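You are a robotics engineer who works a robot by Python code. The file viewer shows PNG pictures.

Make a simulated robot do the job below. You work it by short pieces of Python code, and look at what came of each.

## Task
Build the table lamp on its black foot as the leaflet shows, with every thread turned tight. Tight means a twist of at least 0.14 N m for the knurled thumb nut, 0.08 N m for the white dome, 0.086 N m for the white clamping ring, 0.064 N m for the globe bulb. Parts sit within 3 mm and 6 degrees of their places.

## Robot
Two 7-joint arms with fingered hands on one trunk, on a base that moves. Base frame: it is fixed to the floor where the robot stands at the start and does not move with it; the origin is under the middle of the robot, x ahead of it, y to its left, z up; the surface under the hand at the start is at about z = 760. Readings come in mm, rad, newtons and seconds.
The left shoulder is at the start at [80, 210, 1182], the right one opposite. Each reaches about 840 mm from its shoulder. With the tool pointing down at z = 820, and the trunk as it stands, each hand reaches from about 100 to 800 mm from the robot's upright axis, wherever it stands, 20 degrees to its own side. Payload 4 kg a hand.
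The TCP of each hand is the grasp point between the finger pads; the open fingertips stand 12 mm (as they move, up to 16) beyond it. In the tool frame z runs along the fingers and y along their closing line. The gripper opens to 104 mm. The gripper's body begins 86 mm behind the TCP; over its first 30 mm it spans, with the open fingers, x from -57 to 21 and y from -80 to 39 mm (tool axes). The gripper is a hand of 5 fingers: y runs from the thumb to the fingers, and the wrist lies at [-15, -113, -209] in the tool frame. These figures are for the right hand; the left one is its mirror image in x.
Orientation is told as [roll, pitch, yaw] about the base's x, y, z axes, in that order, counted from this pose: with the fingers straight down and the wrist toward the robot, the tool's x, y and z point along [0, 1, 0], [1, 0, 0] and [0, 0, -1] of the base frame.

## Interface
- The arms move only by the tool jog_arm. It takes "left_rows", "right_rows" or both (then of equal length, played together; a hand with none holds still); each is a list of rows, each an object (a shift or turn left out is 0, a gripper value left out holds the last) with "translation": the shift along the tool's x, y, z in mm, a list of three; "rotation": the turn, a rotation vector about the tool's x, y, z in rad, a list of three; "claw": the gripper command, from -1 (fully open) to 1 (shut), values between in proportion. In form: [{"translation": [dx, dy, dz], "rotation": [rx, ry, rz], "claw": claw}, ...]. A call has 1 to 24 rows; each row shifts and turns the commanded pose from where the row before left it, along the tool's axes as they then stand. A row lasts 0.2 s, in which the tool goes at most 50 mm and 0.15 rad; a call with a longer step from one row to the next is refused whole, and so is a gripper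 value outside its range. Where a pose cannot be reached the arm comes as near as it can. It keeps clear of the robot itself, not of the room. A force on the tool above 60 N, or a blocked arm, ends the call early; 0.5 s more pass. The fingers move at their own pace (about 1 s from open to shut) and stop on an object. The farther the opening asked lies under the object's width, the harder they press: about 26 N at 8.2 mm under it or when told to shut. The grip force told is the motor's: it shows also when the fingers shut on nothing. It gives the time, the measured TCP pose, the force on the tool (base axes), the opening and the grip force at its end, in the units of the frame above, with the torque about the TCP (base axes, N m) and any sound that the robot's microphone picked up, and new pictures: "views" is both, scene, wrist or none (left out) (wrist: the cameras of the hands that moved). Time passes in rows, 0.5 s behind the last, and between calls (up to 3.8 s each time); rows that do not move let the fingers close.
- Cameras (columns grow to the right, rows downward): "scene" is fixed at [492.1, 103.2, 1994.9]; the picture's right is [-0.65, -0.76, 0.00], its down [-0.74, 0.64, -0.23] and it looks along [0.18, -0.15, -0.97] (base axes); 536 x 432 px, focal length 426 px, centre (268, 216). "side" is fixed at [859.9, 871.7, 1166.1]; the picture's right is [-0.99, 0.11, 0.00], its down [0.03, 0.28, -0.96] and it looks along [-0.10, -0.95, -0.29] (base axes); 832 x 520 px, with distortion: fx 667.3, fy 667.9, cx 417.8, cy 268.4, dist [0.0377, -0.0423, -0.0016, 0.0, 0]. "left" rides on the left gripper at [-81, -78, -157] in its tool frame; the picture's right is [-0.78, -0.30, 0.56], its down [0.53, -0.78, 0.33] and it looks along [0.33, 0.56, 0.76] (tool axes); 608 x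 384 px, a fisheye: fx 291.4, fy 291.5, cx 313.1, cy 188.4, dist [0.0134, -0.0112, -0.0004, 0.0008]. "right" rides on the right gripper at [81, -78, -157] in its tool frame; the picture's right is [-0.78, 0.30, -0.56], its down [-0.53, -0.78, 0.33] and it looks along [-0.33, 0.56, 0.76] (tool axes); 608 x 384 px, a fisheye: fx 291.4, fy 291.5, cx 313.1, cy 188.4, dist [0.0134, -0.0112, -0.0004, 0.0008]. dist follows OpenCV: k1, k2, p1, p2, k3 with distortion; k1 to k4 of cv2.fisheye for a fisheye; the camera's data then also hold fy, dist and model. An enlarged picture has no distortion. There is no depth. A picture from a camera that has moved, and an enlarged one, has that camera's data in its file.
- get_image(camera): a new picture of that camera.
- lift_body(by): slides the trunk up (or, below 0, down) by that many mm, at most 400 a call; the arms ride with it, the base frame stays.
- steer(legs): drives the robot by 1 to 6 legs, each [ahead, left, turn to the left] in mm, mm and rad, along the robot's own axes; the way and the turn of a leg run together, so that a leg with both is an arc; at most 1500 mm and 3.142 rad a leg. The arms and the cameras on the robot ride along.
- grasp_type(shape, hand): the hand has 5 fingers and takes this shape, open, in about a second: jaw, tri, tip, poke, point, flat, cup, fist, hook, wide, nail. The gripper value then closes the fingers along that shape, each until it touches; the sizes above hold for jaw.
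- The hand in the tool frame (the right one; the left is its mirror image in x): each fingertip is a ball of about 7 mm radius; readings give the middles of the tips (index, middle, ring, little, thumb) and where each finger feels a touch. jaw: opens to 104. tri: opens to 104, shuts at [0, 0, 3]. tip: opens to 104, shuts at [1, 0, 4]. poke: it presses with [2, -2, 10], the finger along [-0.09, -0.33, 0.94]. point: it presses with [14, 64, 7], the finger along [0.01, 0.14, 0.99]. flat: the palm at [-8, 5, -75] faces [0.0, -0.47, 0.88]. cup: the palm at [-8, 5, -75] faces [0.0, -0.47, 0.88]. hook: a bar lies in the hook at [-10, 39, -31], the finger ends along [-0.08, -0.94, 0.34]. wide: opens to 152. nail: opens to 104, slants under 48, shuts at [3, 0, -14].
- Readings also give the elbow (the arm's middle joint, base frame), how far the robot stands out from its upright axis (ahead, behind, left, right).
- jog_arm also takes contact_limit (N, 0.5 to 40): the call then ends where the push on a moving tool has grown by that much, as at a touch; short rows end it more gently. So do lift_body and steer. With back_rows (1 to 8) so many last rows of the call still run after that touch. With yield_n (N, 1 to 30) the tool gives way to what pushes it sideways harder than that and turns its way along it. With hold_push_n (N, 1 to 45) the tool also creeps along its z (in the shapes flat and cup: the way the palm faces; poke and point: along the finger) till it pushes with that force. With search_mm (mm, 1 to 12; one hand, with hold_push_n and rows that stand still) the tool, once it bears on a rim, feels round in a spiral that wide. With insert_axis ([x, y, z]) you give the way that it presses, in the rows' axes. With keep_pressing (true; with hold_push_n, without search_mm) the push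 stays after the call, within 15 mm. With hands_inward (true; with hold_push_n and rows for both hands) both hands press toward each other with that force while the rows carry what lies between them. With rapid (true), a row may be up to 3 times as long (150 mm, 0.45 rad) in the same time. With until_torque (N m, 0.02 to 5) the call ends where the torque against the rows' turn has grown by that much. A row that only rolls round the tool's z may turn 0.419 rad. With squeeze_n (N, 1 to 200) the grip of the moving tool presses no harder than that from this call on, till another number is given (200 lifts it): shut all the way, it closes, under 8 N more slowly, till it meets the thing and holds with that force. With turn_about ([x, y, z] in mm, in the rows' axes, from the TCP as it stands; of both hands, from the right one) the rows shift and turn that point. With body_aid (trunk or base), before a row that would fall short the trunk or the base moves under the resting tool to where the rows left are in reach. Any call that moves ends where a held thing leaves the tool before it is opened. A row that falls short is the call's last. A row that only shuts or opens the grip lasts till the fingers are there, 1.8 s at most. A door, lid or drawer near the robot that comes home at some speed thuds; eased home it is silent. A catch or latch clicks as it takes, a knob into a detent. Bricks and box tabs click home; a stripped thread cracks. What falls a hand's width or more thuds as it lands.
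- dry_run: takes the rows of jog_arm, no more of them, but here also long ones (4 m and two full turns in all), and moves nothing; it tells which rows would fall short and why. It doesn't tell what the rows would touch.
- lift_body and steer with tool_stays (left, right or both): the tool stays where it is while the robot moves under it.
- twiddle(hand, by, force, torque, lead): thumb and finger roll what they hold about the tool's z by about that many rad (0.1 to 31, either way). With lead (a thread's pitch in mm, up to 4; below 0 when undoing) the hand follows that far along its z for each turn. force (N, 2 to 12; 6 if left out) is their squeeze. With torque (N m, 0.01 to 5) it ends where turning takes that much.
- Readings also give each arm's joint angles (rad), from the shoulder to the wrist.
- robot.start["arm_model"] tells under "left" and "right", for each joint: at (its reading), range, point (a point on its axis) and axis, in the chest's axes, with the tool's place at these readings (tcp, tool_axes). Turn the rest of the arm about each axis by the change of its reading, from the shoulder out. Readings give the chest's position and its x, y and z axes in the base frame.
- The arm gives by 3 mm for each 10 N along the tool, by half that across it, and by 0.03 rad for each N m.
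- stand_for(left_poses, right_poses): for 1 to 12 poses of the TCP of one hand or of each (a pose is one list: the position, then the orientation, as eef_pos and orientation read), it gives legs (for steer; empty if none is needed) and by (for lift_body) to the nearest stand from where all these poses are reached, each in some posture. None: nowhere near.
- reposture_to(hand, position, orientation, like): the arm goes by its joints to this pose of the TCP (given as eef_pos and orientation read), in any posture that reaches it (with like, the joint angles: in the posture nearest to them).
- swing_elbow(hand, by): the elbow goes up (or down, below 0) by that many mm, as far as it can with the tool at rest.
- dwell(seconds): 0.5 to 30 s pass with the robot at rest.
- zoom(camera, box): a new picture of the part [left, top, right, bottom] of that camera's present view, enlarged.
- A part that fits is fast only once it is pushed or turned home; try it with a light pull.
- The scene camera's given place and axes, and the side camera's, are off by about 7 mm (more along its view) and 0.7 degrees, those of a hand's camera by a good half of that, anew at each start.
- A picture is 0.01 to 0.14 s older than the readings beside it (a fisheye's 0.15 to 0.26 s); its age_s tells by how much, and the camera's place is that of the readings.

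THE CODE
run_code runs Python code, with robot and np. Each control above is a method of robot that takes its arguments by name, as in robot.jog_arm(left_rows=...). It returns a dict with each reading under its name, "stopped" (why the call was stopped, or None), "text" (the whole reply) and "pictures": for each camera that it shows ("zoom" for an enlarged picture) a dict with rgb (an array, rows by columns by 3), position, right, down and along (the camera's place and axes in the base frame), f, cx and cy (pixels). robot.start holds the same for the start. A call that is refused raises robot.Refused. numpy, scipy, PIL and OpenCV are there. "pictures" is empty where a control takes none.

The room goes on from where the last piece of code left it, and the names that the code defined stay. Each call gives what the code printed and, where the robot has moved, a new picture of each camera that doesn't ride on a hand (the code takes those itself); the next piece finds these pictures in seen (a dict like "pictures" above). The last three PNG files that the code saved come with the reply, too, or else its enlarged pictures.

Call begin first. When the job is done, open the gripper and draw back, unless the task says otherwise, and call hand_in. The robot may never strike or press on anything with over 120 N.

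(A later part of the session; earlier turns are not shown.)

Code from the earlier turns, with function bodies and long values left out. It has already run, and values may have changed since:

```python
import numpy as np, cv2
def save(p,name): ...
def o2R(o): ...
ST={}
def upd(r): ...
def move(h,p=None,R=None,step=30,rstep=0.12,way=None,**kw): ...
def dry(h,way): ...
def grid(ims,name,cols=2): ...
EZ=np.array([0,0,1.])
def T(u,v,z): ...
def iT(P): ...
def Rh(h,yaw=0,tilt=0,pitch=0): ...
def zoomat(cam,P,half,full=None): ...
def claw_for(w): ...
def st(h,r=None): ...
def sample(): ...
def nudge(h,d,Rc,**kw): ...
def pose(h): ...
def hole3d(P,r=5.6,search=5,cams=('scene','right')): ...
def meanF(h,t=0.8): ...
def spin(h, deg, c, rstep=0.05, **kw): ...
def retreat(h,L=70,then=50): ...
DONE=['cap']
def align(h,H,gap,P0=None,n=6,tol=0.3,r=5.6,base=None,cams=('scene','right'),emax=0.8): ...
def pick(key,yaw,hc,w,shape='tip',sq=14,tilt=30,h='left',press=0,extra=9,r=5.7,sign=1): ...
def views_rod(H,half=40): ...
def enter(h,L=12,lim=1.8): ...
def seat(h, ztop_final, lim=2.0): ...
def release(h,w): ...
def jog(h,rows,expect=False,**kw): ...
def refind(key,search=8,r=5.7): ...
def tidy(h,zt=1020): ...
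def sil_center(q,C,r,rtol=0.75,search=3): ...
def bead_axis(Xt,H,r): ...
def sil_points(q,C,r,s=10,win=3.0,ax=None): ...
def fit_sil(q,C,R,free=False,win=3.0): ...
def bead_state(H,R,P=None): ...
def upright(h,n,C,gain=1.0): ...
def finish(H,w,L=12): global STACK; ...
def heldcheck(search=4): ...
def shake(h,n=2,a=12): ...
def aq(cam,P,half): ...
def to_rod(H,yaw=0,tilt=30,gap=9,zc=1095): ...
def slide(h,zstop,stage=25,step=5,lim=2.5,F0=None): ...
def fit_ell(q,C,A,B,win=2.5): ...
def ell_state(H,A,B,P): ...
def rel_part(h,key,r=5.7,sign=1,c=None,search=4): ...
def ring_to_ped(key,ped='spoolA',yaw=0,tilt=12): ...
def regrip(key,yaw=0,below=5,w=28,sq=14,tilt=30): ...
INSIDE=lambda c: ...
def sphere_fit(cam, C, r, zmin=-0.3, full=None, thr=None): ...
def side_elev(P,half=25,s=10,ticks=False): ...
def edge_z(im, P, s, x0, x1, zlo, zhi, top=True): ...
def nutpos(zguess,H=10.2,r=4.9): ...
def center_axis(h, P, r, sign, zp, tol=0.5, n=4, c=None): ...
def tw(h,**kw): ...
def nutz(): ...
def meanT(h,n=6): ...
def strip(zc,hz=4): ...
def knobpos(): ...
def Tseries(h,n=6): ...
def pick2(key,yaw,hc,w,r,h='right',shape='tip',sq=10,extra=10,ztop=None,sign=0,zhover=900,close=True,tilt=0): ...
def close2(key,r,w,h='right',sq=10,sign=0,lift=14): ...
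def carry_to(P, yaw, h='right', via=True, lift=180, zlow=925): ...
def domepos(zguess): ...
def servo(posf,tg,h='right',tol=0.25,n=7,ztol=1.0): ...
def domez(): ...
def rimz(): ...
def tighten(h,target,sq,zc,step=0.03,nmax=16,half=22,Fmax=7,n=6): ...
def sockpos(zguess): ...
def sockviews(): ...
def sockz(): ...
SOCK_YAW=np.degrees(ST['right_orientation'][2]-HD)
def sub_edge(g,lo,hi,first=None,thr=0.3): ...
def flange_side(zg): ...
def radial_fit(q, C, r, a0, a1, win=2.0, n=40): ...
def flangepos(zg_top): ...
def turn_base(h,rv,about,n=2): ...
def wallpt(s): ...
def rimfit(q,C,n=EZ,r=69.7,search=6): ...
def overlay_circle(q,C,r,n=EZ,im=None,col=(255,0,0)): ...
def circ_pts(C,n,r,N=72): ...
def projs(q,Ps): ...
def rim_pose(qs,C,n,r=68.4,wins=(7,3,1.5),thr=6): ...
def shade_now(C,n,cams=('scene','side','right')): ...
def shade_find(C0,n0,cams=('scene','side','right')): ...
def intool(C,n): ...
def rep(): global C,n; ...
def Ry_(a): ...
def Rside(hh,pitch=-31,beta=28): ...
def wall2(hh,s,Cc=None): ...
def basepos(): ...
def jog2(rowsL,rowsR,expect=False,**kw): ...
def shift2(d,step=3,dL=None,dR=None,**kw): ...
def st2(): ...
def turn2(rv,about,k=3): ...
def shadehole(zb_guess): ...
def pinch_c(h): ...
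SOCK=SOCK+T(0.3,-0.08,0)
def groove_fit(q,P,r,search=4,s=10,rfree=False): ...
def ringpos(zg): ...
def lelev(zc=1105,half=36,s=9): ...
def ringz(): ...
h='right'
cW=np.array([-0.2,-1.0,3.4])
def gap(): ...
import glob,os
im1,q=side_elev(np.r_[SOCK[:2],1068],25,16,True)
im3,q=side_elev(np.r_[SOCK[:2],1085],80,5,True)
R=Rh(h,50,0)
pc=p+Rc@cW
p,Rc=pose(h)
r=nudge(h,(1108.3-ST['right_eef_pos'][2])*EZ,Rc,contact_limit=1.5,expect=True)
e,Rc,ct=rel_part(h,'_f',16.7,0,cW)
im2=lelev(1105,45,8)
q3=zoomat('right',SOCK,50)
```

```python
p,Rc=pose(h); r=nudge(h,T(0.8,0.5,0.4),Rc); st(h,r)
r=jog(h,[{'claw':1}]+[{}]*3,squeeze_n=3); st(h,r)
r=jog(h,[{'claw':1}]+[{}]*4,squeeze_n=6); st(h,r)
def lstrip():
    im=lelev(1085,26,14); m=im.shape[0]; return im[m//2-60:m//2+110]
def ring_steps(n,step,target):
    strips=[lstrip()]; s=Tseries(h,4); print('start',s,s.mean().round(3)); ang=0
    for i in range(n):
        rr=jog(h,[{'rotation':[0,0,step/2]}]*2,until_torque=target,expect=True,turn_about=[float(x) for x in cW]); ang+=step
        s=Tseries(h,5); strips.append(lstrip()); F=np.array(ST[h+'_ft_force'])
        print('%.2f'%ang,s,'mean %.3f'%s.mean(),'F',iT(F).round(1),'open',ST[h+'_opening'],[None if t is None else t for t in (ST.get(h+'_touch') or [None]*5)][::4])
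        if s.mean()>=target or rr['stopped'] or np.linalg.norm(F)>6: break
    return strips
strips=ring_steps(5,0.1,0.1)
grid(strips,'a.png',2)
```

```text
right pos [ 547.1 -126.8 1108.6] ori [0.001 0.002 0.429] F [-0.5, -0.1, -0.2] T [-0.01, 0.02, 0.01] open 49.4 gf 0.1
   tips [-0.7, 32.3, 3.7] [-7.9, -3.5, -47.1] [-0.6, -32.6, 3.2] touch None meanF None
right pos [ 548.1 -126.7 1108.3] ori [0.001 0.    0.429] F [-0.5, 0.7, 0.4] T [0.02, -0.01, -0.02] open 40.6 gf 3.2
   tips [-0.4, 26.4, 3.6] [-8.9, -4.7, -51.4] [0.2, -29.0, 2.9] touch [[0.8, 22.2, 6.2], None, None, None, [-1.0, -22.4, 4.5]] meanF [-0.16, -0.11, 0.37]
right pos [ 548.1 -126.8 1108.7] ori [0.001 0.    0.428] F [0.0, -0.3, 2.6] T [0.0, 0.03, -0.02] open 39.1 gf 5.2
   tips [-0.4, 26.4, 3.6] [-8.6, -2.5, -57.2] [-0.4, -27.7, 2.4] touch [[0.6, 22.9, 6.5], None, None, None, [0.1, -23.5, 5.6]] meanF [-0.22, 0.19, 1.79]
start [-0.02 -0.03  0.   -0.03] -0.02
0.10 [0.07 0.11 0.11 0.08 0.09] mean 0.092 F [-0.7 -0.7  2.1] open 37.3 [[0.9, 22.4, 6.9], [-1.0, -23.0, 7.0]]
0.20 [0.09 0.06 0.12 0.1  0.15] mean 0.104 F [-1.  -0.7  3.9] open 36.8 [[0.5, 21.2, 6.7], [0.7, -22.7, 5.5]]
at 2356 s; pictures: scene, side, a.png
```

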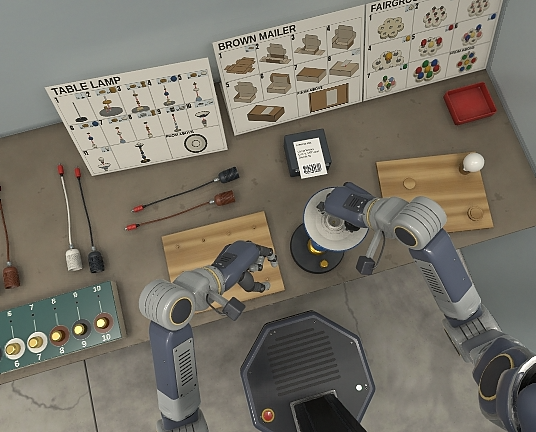

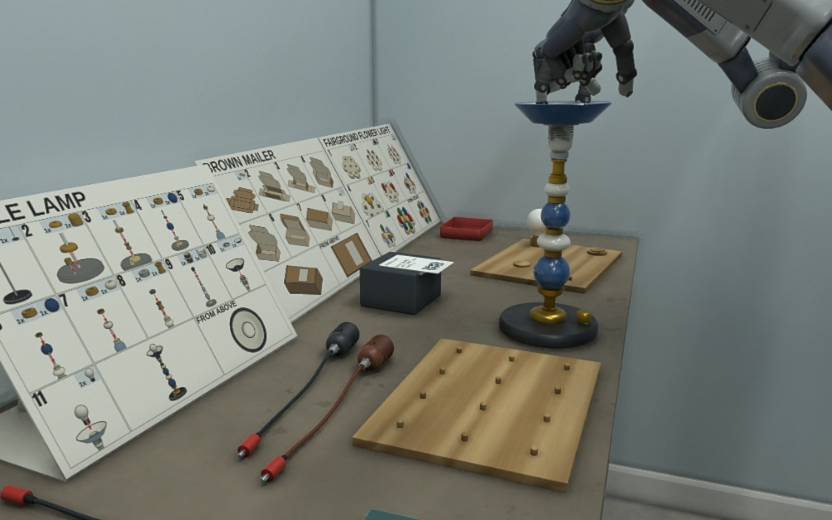

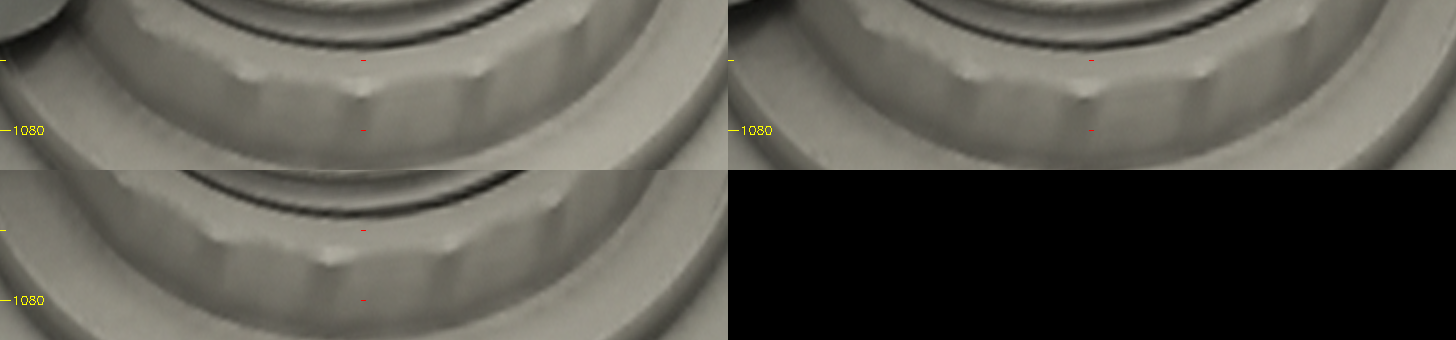

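```python
st(h); print(ST['right_fingertips'])
im1,q=side_elev(np.r_[SOCK[:2],1068],25,16,True)
im2=lelev(1105,45,8); q3=zoomat('right',SOCK,50)
grid([im1,im2,q3['rgb']],'a.png',2); print(knobpos()); print(Tseries(h,6))
```

```text
right pos [ 546.8 -127.6 1109.2] ori [ 0.    -0.002  0.23 ] F [-1.2, -0.2, 3.9] T [-0.03, -0.01, 0.15] open 36.8 gf 5.2
   tips [-0.3, 25.4, 3.6] [-8.0, -2.9, -55.5] [-1.6, -28.1, 2.9] touch [[0.5, 21.2, 6.7], None, None, None, [0.7, -22.7, 5.5]] meanF [-0.73, -0.05, 3.77]
[[-0.3, 25.4, 3.6], [-8.0, -2.9, -55.5], [-25.3, -5.5, -63.0], [-36.1, -5.8, -68.8], [-1.6, -28.1, 2.9]]
(array([491.1 , 121.32, 802.  ]), np.float64(9.35), 0.96)
[0.08 0.12 0.11 0.14 0.15 0.12]
at 2359 s; pictures: scene, side, a.png
```

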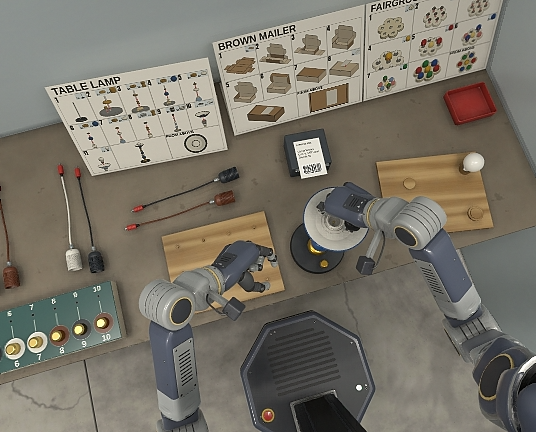

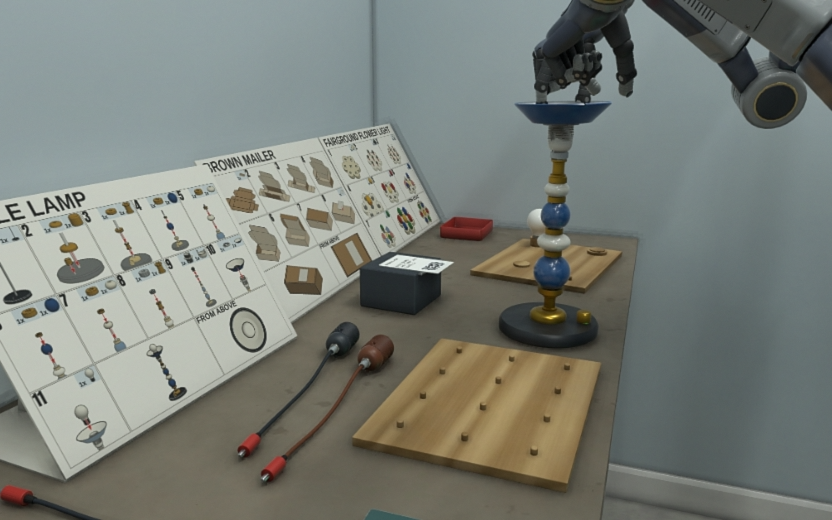

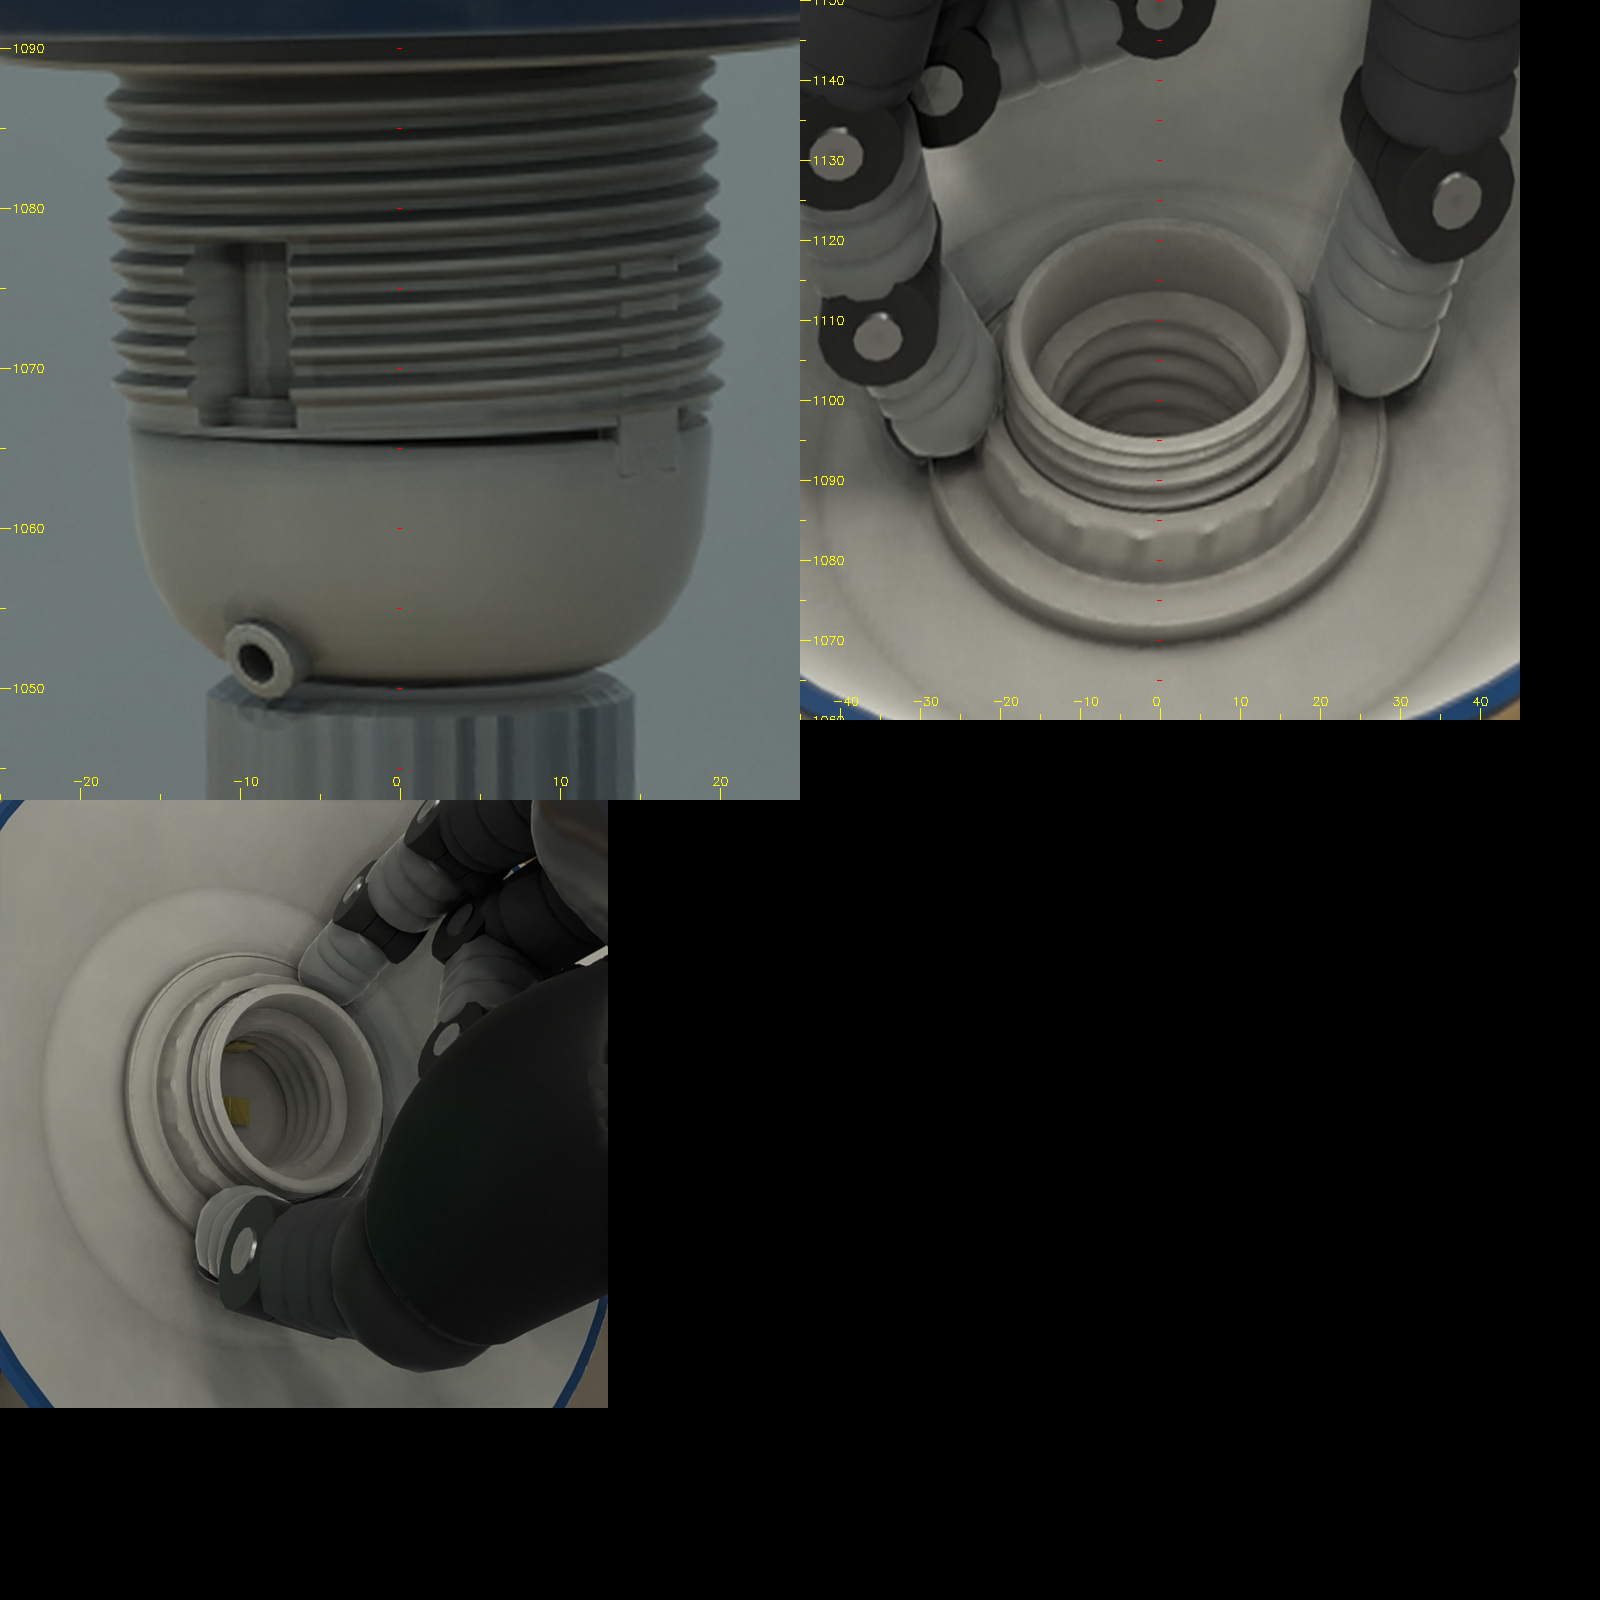

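```python
strips=ring_steps(2,0.04,0.125)
s=Tseries(h,8); print(s,s.mean()); strips.append(lstrip())
im1,q=side_elev(np.r_[SOCK[:2],1068],25,16,True)
grid(strips,'a.png',2); save(im1,'b.png'); st(h)
```

```text
start [0.13 0.14 0.15 0.15] 0.143
0.04 [0.12 0.13 0.11 0.1  0.15] mean 0.122 F [ 0.3 -0.9  3.5] open 36.8 [[-0.4, 22.4, 7.1], [-0.2, -23.0, 6.0]]
0.08 [0.13 0.13 0.12 0.15 0.12] mean 0.130 F [-0.1 -0.8  4. ] open 36.8 [[0.2, 21.7, 7.1], [0.0, -22.7, 6.1]]
[0.13 0.16 0.12 0.16 0.06 0.13 0.1  0.13] 0.12375000000000001
right pos [ 546.8 -128.  1109.5] ori [-0.005 -0.003  0.15 ] F [-0.7, -1.4, 4.2] T [0.01, 0.02, 0.13] open 36.7 gf 5.2
   tips [-0.3, 25.4, 3.6] [-8.0, -2.9, -55.5] [-0.7, -28.0, 3.6] touch [[1.0, 22.2, 6.6], None, None, None, [0.2, -22.5, 5.7]] meanF [-0.54, -0.92, 4.32]
at 2372 s; pictures: scene, side, a.png, b.png
```

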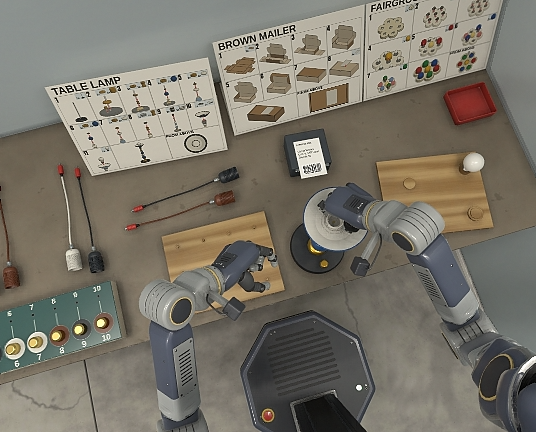

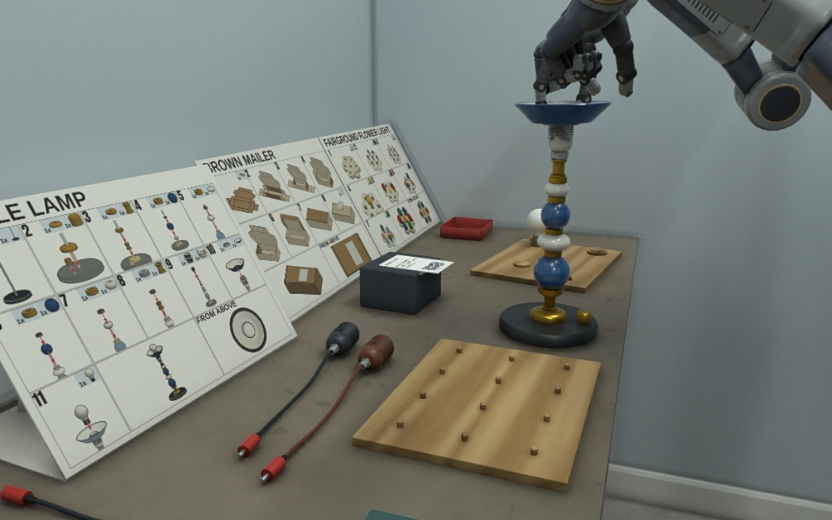

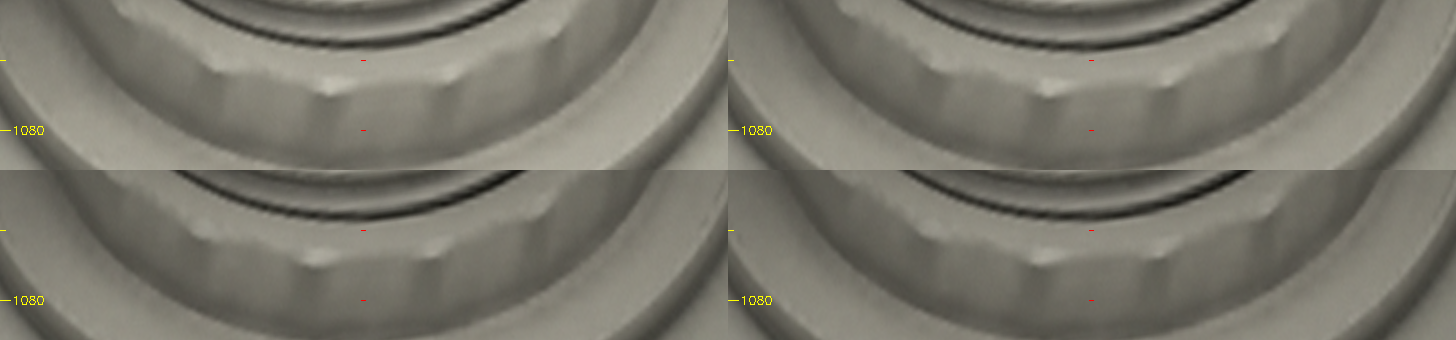

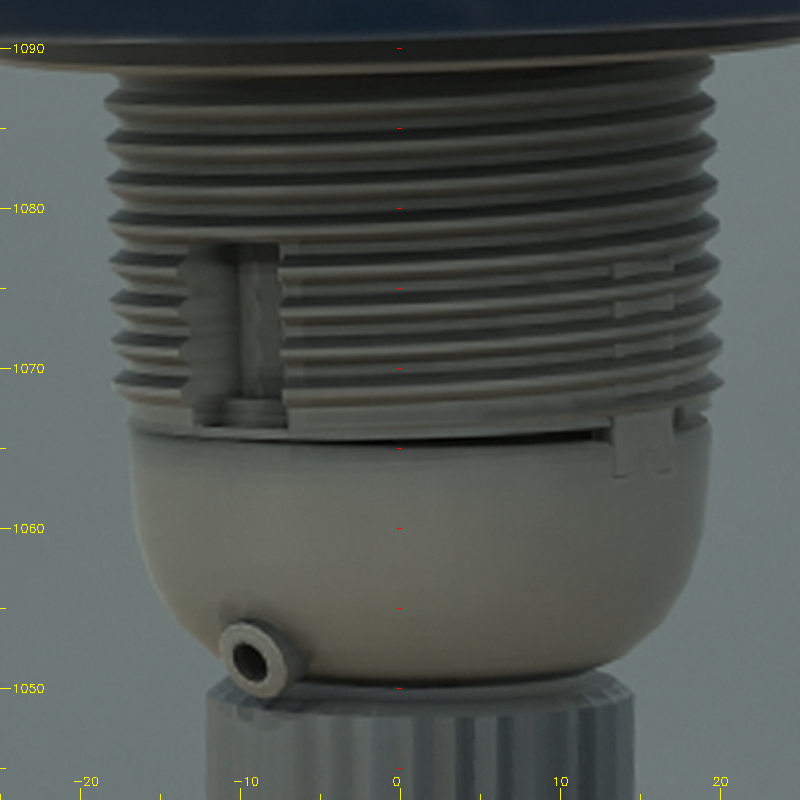

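```python
DONE.append('ring') if isinstance(DONE,list) else None
from scipy.spatial.transform import Rotation as Rot_
jog(h,[{'claw':claw_for(54)}],squeeze_n=200)
p,Rc=pose(h); move(h,p+7*EZ,step=2); st(h)
strips.append(lstrip())
def shade_tilt():
    P=np.r_[SOCK[:2],1121]; im,q=side_elev(P,80,8); g=im.astype(float); blue=(g[...,2]-g[...,0])
    m=blue>(np.median(blue[:50])+18); m[:int(8*(80-7))]=False; m[int(8*(80+7)):]=False
    xs=np.where(m.any(0))[0]; xl,xr=xs.min(),xs.max()
    zl=1121+80-np.where(m[:,xl:xl+6].any(1))[0].mean()/8; zr=1121+80-np.where(m[:,xr-5:xr+1].any(1))[0].mean()/8
    print('rim left x %.1f z %.2f  right x %.1f z %.2f  tilt %.2f deg centre %.2f'%(xl/8-80,zl,xr/8-80,zr,np.degrees((zr-zl)/((xr-xl)/8)),(xl+xr)/16-80)); return im
im=shade_tilt()
R0=Rh(h,8,0); R=R0@Rot_.from_rotvec([-0.07,0,0]).as_matrix(); print('thumb/index z',(R@[0,-35,3])[2],(R@[0,35,3])[2])
if (R@[0,-35,3])[2]>(R@[0,35,3])[2]: R=R0@Rot_.from_rotvec([0.07,0,0]).as_matrix()
p,Rc=pose(h); pc=p+Rc@cW
move(h,pc-R@cW,R,step=5,rstep=0.08); st(h)
im1,q=side_elev(np.r_[SOCK[:2],1068],25,16,True)
grid([im1,lelev(1105,45,8)],'a.png',2)
```

```text
right pos [ 548.9 -126.9 1115.1] ori [-0.005 -0.002  0.148] F [-0.1, -0.1, 0.2] T [0.02, -0.02, 0.07] open 54.3 gf 0.1
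   tips [-0.3, 33.8, 4.4] [-8.5, -3.6, -47.4] [0.5, -36.5, 2.7] touch None meanF None
rim left x -70.5 z 1119.50  right x 71.1 z 1123.25  tilt 1.52 deg centre 0.31
thumb/index z -5.440652657573485 -0.544653343946192
right pos [ 549.  -126.8 1115. ] ori [ 0.01  -0.069 -0.315] F [-0.6, 0.6, -0.1] T [0.02, -0.01, 0.01] open 54.3 gf 0.1
   tips [-0.3, 33.8, 4.4] [-8.5, -3.6, -47.4] [0.5, -36.5, 2.7] touch None meanF None
at 2376 s; pictures: scene, side, a.png
```

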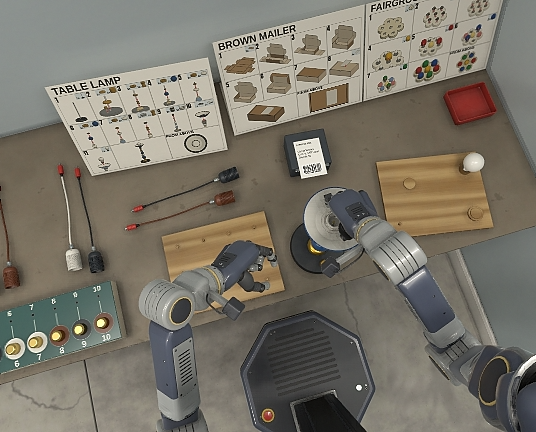

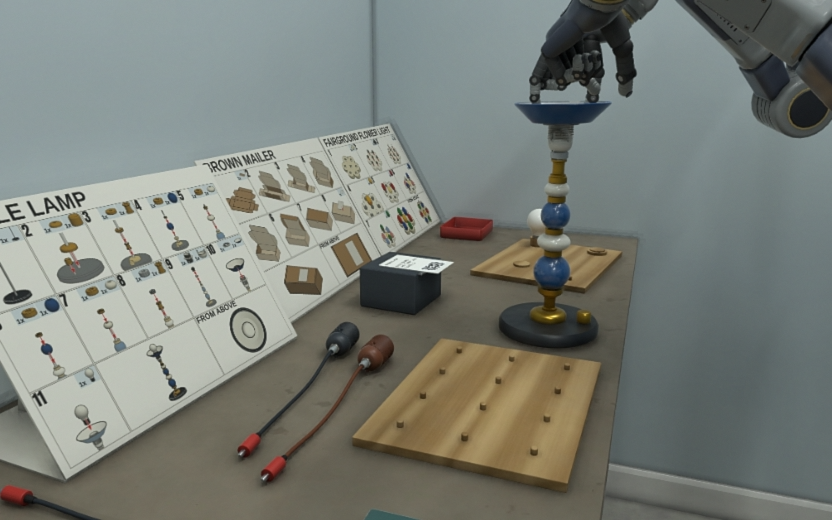

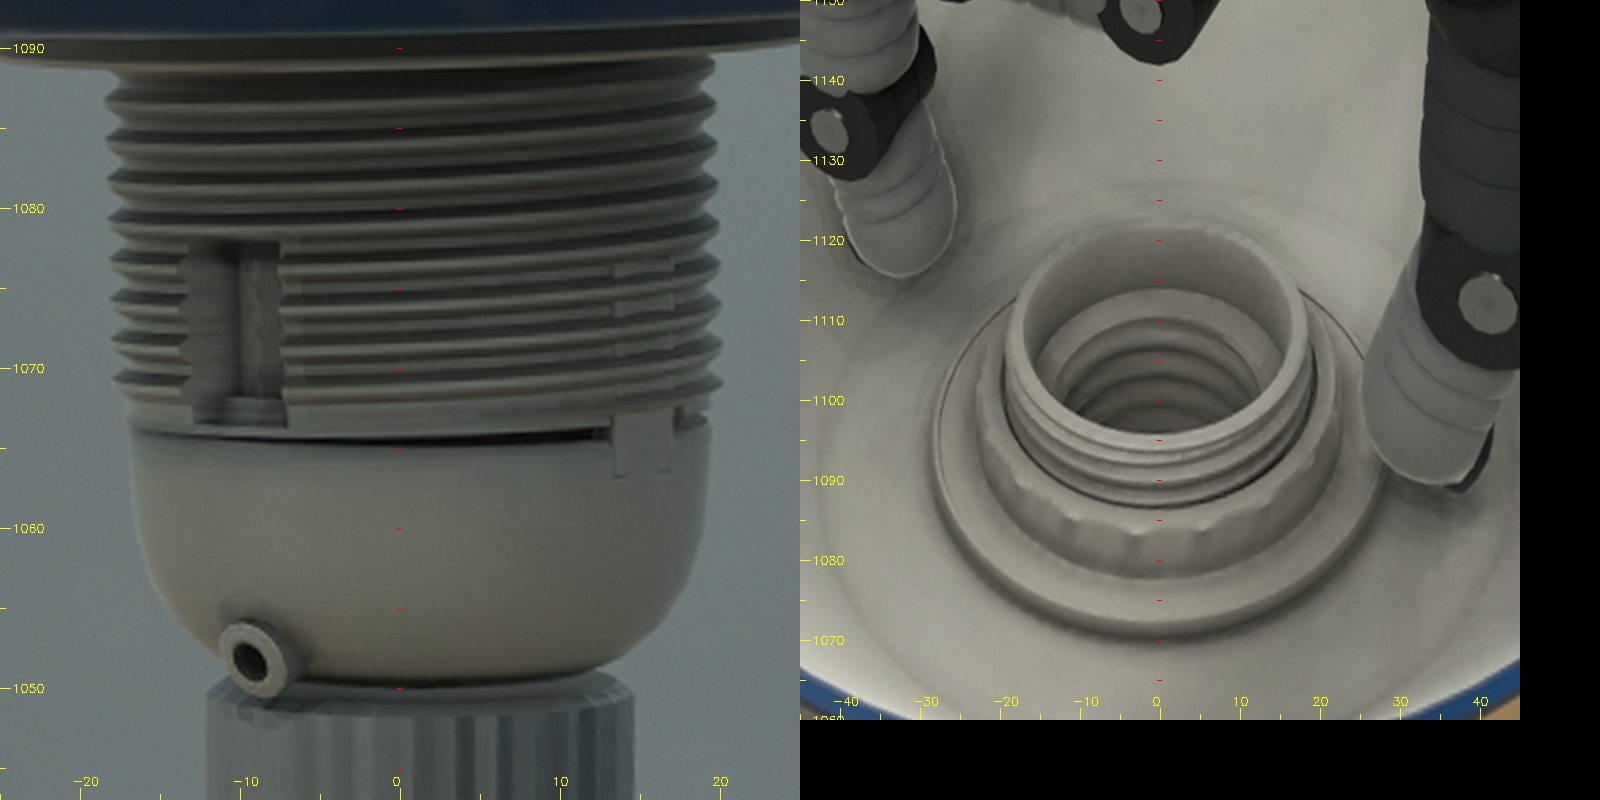

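```python
p,Rc=pose(h); r=nudge(h,-3.0*EZ,Rc,contact_limit=1.5,expect=True); st(h,r)
for i in range(8):
    r=nudge(h,-0.7*EZ,Rc); Tq,F,_=meanT(h,2); print(ST['right_eef_pos'],'F',iT(F).round(1),ST.get('right_touch'),end=' '); im=shade_tilt()
    if F[2]>5.5: break
im1,q=side_elev(np.r_[SOCK[:2],1068],25,16,True)
grid([im1,lelev(1105,45,8)],'a.png',2)
```

```text
right pos [ 548.9 -127.4 1112. ] ori [ 0.008 -0.071 -0.312] F [0.1, 0.2, 0.2] T [0.01, -0.01, -0.02] open 54.3 gf 0.0
   tips [-0.3, 33.8, 4.4] [-8.5, -3.6, -47.4] [0.5, -36.5, 2.7] touch None meanF None
[548.9, -127.5, 1111.9] F [ 0.5  0.5 -0.5] None rim left x -70.5 z 1119.56  right x 70.9 z 1123.38  tilt 1.55 deg centre 0.19
[548.4, -127.6, 1110.8] F [-0.3 -0.3  1.1] [None, None, None, None, [3.0, -38.5, 11.6]] rim left x -70.2 z 1119.94  right x 71.2 z 1123.06  tilt 1.27 deg centre 0.50
[548.9, -127.0, 1110.5] F [-0.5 -0.3  3.6] [None, None, None, None, [4.5, -39.7, 12.0]] rim left x -69.6 z 1120.88  right x 71.8 z 1122.44  tilt 0.63 deg centre 1.06
[549.0, -127.0, 1110.4] F [-0.2 -0.2  3.5] [None, None, None, None, [4.2, -39.3, 12.4]] rim left x -69.6 z 1120.88  right x 71.6 z 1122.50  tilt 0.66 deg centre 1.00
[548.3, -128.0, 1111.0] F [ 0.4 -0.4  5.7] [None, None, None, None, [3.4, -39.1, 11.9]] rim left x -69.4 z 1121.12  right x 71.9 z 1122.31  tilt 0.48 deg centre 1.25
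at 2384 s; pictures: scene, side, a.png
```

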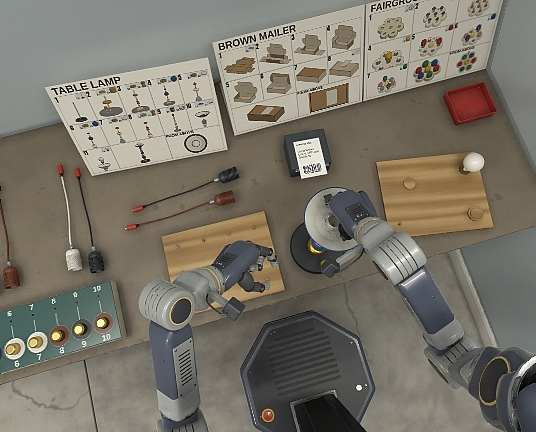

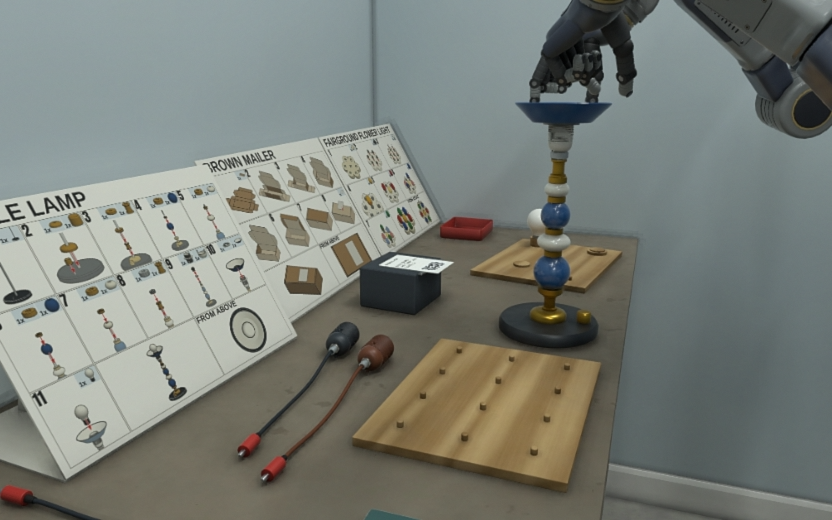

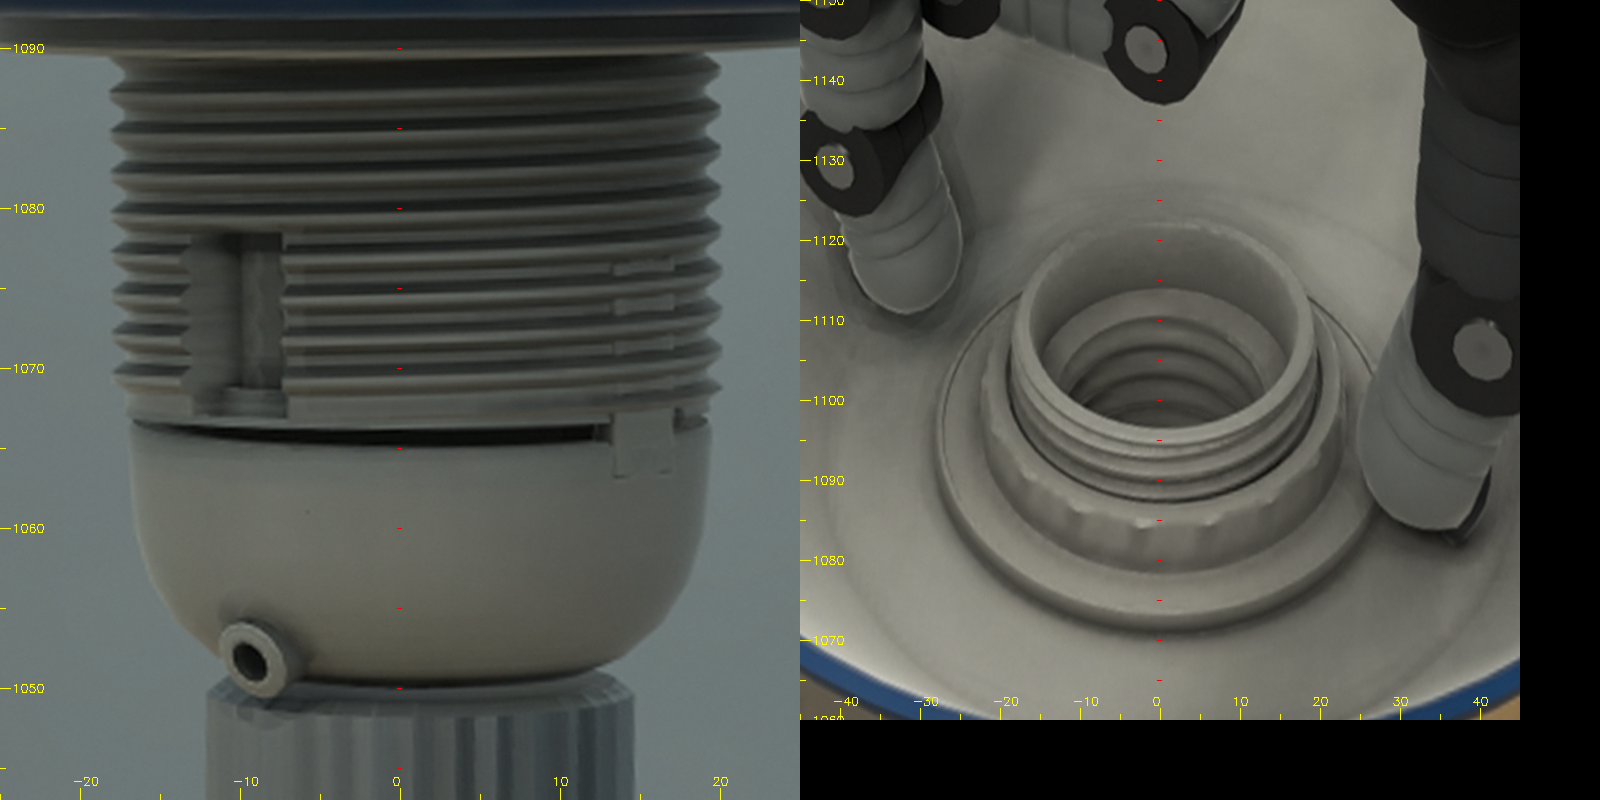

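```python
p,Rc=pose(h); move(h,p+8*EZ,step=2); im=shade_tilt()
im0,q=side_elev(np.r_[SOCK[:2],1068],25,16,True)
R=Rh(h,30,0); p,Rc=pose(h); pc=p+Rc@cW
move(h,pc-R@cW,R,step=5,rstep=0.08); st(h)
grid([im0,lelev(1105,45,8)],'a.png',2); print(SOCK_YAW)
```

```text
rim left x -70.0 z 1120.38  right x 71.4 z 1122.88  tilt 1.01 deg centre 0.69
right pos [ 548.8 -126.4 1116.9] ori [-0.003  0.002 -0.225] F [0.1, 0.6, 0.2] T [0.03, -0.01, -0.02] open 54.9 gf 0.1
   tips [-0.3, 33.8, 4.4] [-8.5, -3.6, -47.4] [-0.6, -35.6, 2.8] touch None meanF None
13.951522311435545
at 2386 s; pictures: scene, side, a.png
```

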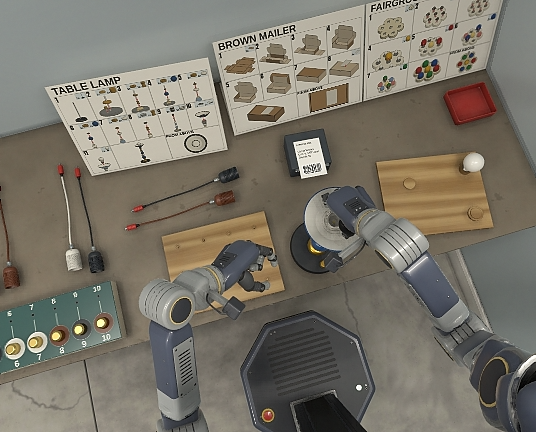

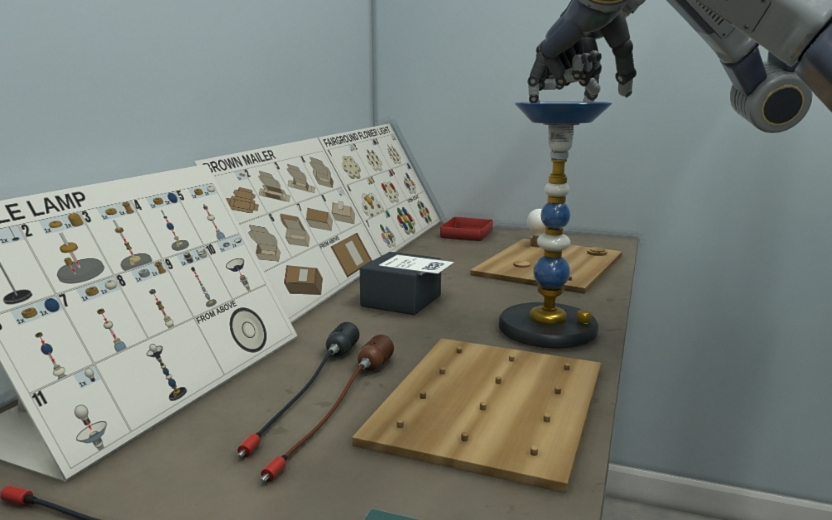

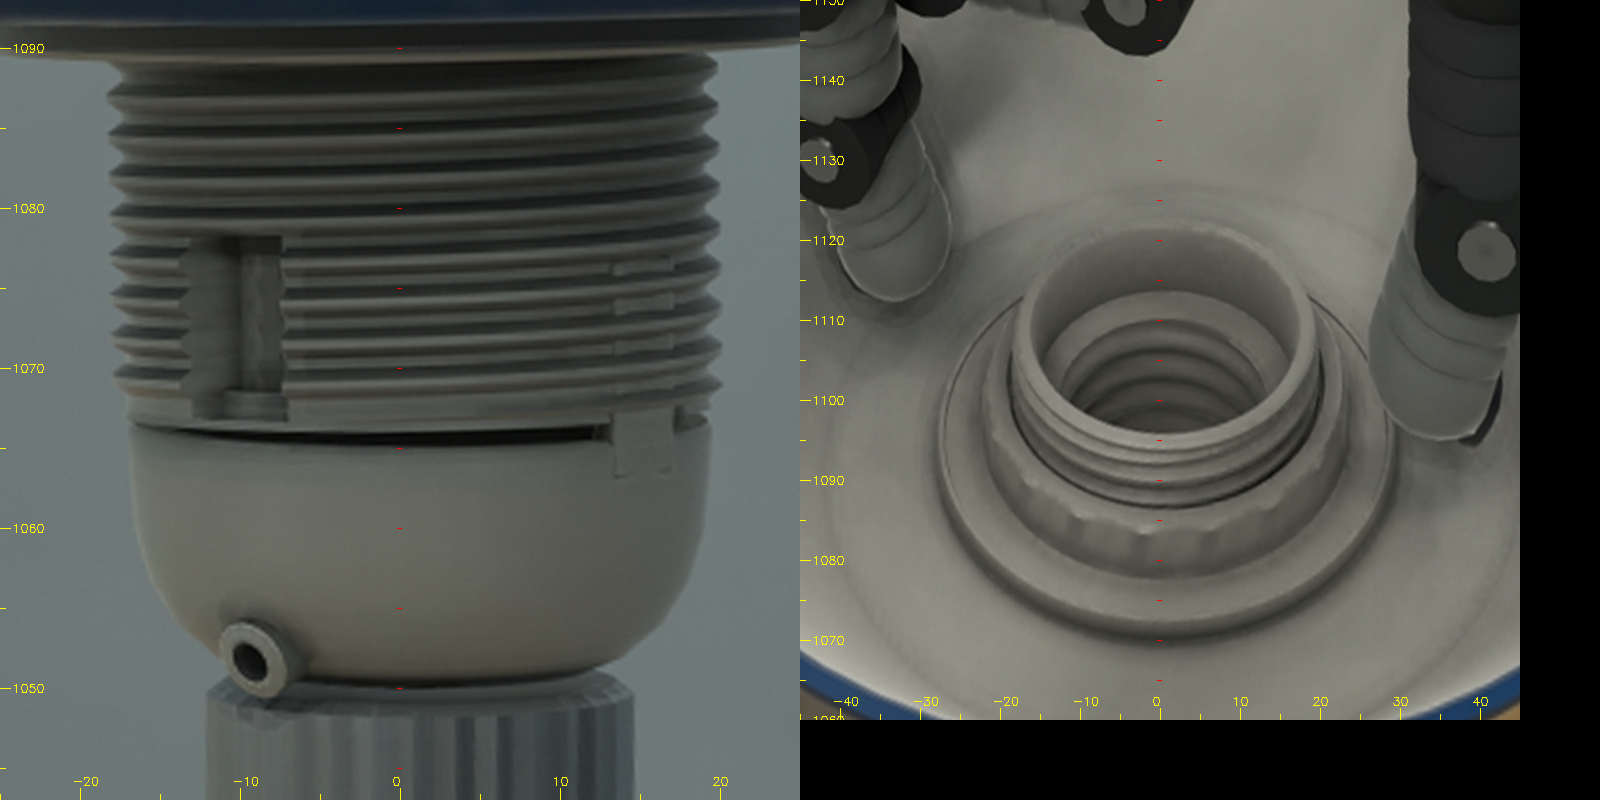

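```python
r=upd(robot.dwell(seconds=0.5)); st(h,r); print(ST['right_joint angles'], ST['right_elbow'])
print(Rh(h,30,0).round(3)); print(pose(h)[1].round(3)); print(R.round(3))
print(dry(h,[(pose(h)[0],Rh(h,30,0))]))
import dis
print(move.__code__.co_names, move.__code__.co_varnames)
```

```text
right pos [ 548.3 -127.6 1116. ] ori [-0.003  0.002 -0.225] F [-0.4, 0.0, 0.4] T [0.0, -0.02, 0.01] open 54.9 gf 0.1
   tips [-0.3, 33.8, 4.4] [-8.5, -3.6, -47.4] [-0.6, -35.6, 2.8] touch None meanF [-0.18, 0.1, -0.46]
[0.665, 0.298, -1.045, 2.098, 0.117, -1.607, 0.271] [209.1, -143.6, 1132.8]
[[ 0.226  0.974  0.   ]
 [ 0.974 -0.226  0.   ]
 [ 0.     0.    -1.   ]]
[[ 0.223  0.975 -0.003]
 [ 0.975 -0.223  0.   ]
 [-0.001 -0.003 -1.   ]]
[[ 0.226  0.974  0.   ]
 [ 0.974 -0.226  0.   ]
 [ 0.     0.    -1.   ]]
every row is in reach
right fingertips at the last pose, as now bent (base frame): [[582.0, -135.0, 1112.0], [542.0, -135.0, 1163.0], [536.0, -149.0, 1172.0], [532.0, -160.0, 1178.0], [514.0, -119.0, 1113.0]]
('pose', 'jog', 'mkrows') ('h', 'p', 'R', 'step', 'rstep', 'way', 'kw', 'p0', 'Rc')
at 2386 s; pictures: scene, side
```

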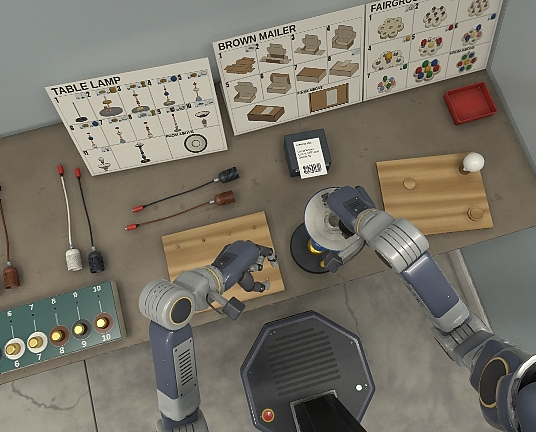

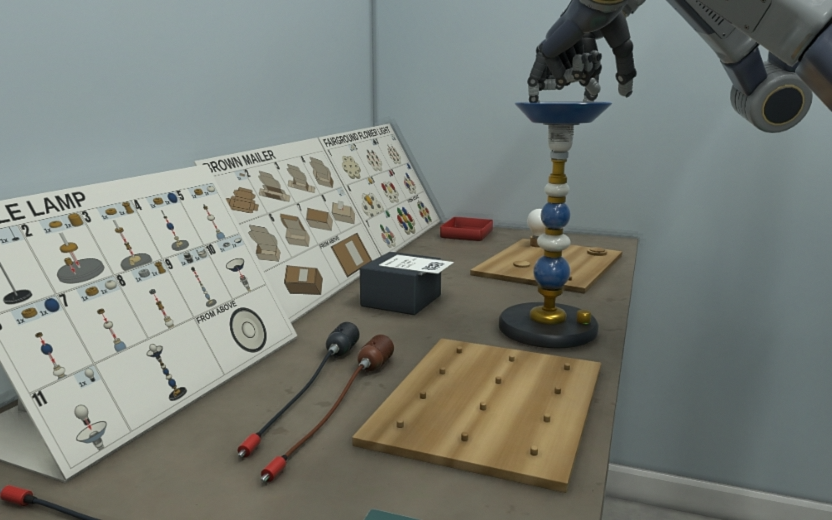

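```python
import types
mine={'R0','R','p','Rc','im','q','e','ct','r','s','z','g','i','F','Tq','pc','strips','gap','cW','im0','im1','im2','im3','q3','q4','f','Rot_','lstrip','ring_steps','shade_tilt','glob','os','dis','inspect','types'}
def gl(co):
    out={i.argval for i in dis.get_instructions(co) if i.opname in('LOAD_GLOBAL','LOAD_NAME')}
    for c in co.co_consts:
        if isinstance(c,types.CodeType): out|=gl(c)
    return out
for k_,v_ in list(globals().items()):
    if isinstance(v_,types.FunctionType) and v_.__globals__ is globals():
        u_=gl(v_.__code__)&mine
        if u_: print(k_,u_)
print(gl(Rh.__code__)); print(R0)
```

```text
o2R {'R0'}
R2o {'R0'}
Rh {'R0'}
ring_steps {'lstrip', 'cW'}
gl {'types', 'dis'}
{'Rz', 'np', 'HD', 'Rx', 'Ry', 'R0'}
[[ 0.3011264   0.95358423  0.        ]
 [ 0.95358423 -0.3011264   0.        ]
 [ 0.          0.         -1.        ]]
at 2386 s; pictures: none, as the robot has not moved
```

```python
R0=np.array([[0,1,0],[1,0,0],[0,0,-1.]])
print(gl(pose.__code__)); print(np.abs(o2R(ST['right_orientation'])-pose(h)[1]).max())
p,Rc=pose(h); move(h,p+10*EZ,step=4)
R=Rh(h,15,0); p,Rc=pose(h); move(h,p+Rc@cW-R@cW,R,step=5,rstep=0.08)
r=jog(h,[{'claw':claw_for(25)}],squeeze_n=200); st(h,r)
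center_axis(h,SOCK,16.7,0,1119.5,tol=0.6,n=3); st(h)
grid([lelev(1110,45,8),zoomat('right',SOCK,50)['rgb']],'a.png',2)
```

```text
{'img', 'rawpose', 'np', 'pose_from'}
0.002561026473640244
right pos [ 547.6 -126.9 1126.4] ori [ 0.003 -0.008 -0.183] F [-0.4, 0.7, 0.1] T [0.0, 0.03, 0.02] open 21.3 gf 0.0
   tips [-0.6, 19.2, 3.3] [-8.5, -3.6, -47.4] [-0.1, -19.2, 3.2] touch None meanF [0.0, -0.08, -0.06]
  axis err uv [-0.27 -1.77] pinch z 1123.5
  axis err uv [-1.97 -0.4 ] pinch z 1118.9
  axis err uv [1.74 0.13] pinch z 1119.5
  axis err uv [0.94 1.04] pinch z 1118.4
right pos [ 547.4 -128.2 1121.6] ori [ 0.001 -0.008 -0.183] F [-0.2, 0.0, 0.3] T [0.02, 0.0, 0.0] open 22.7 gf 0.0
   tips [-0.6, 19.2, 3.3] [-8.5, -3.6, -47.4] [0.5, -19.9, 3.2] touch None meanF None
at 2391 s; pictures: scene, side, a.png
```

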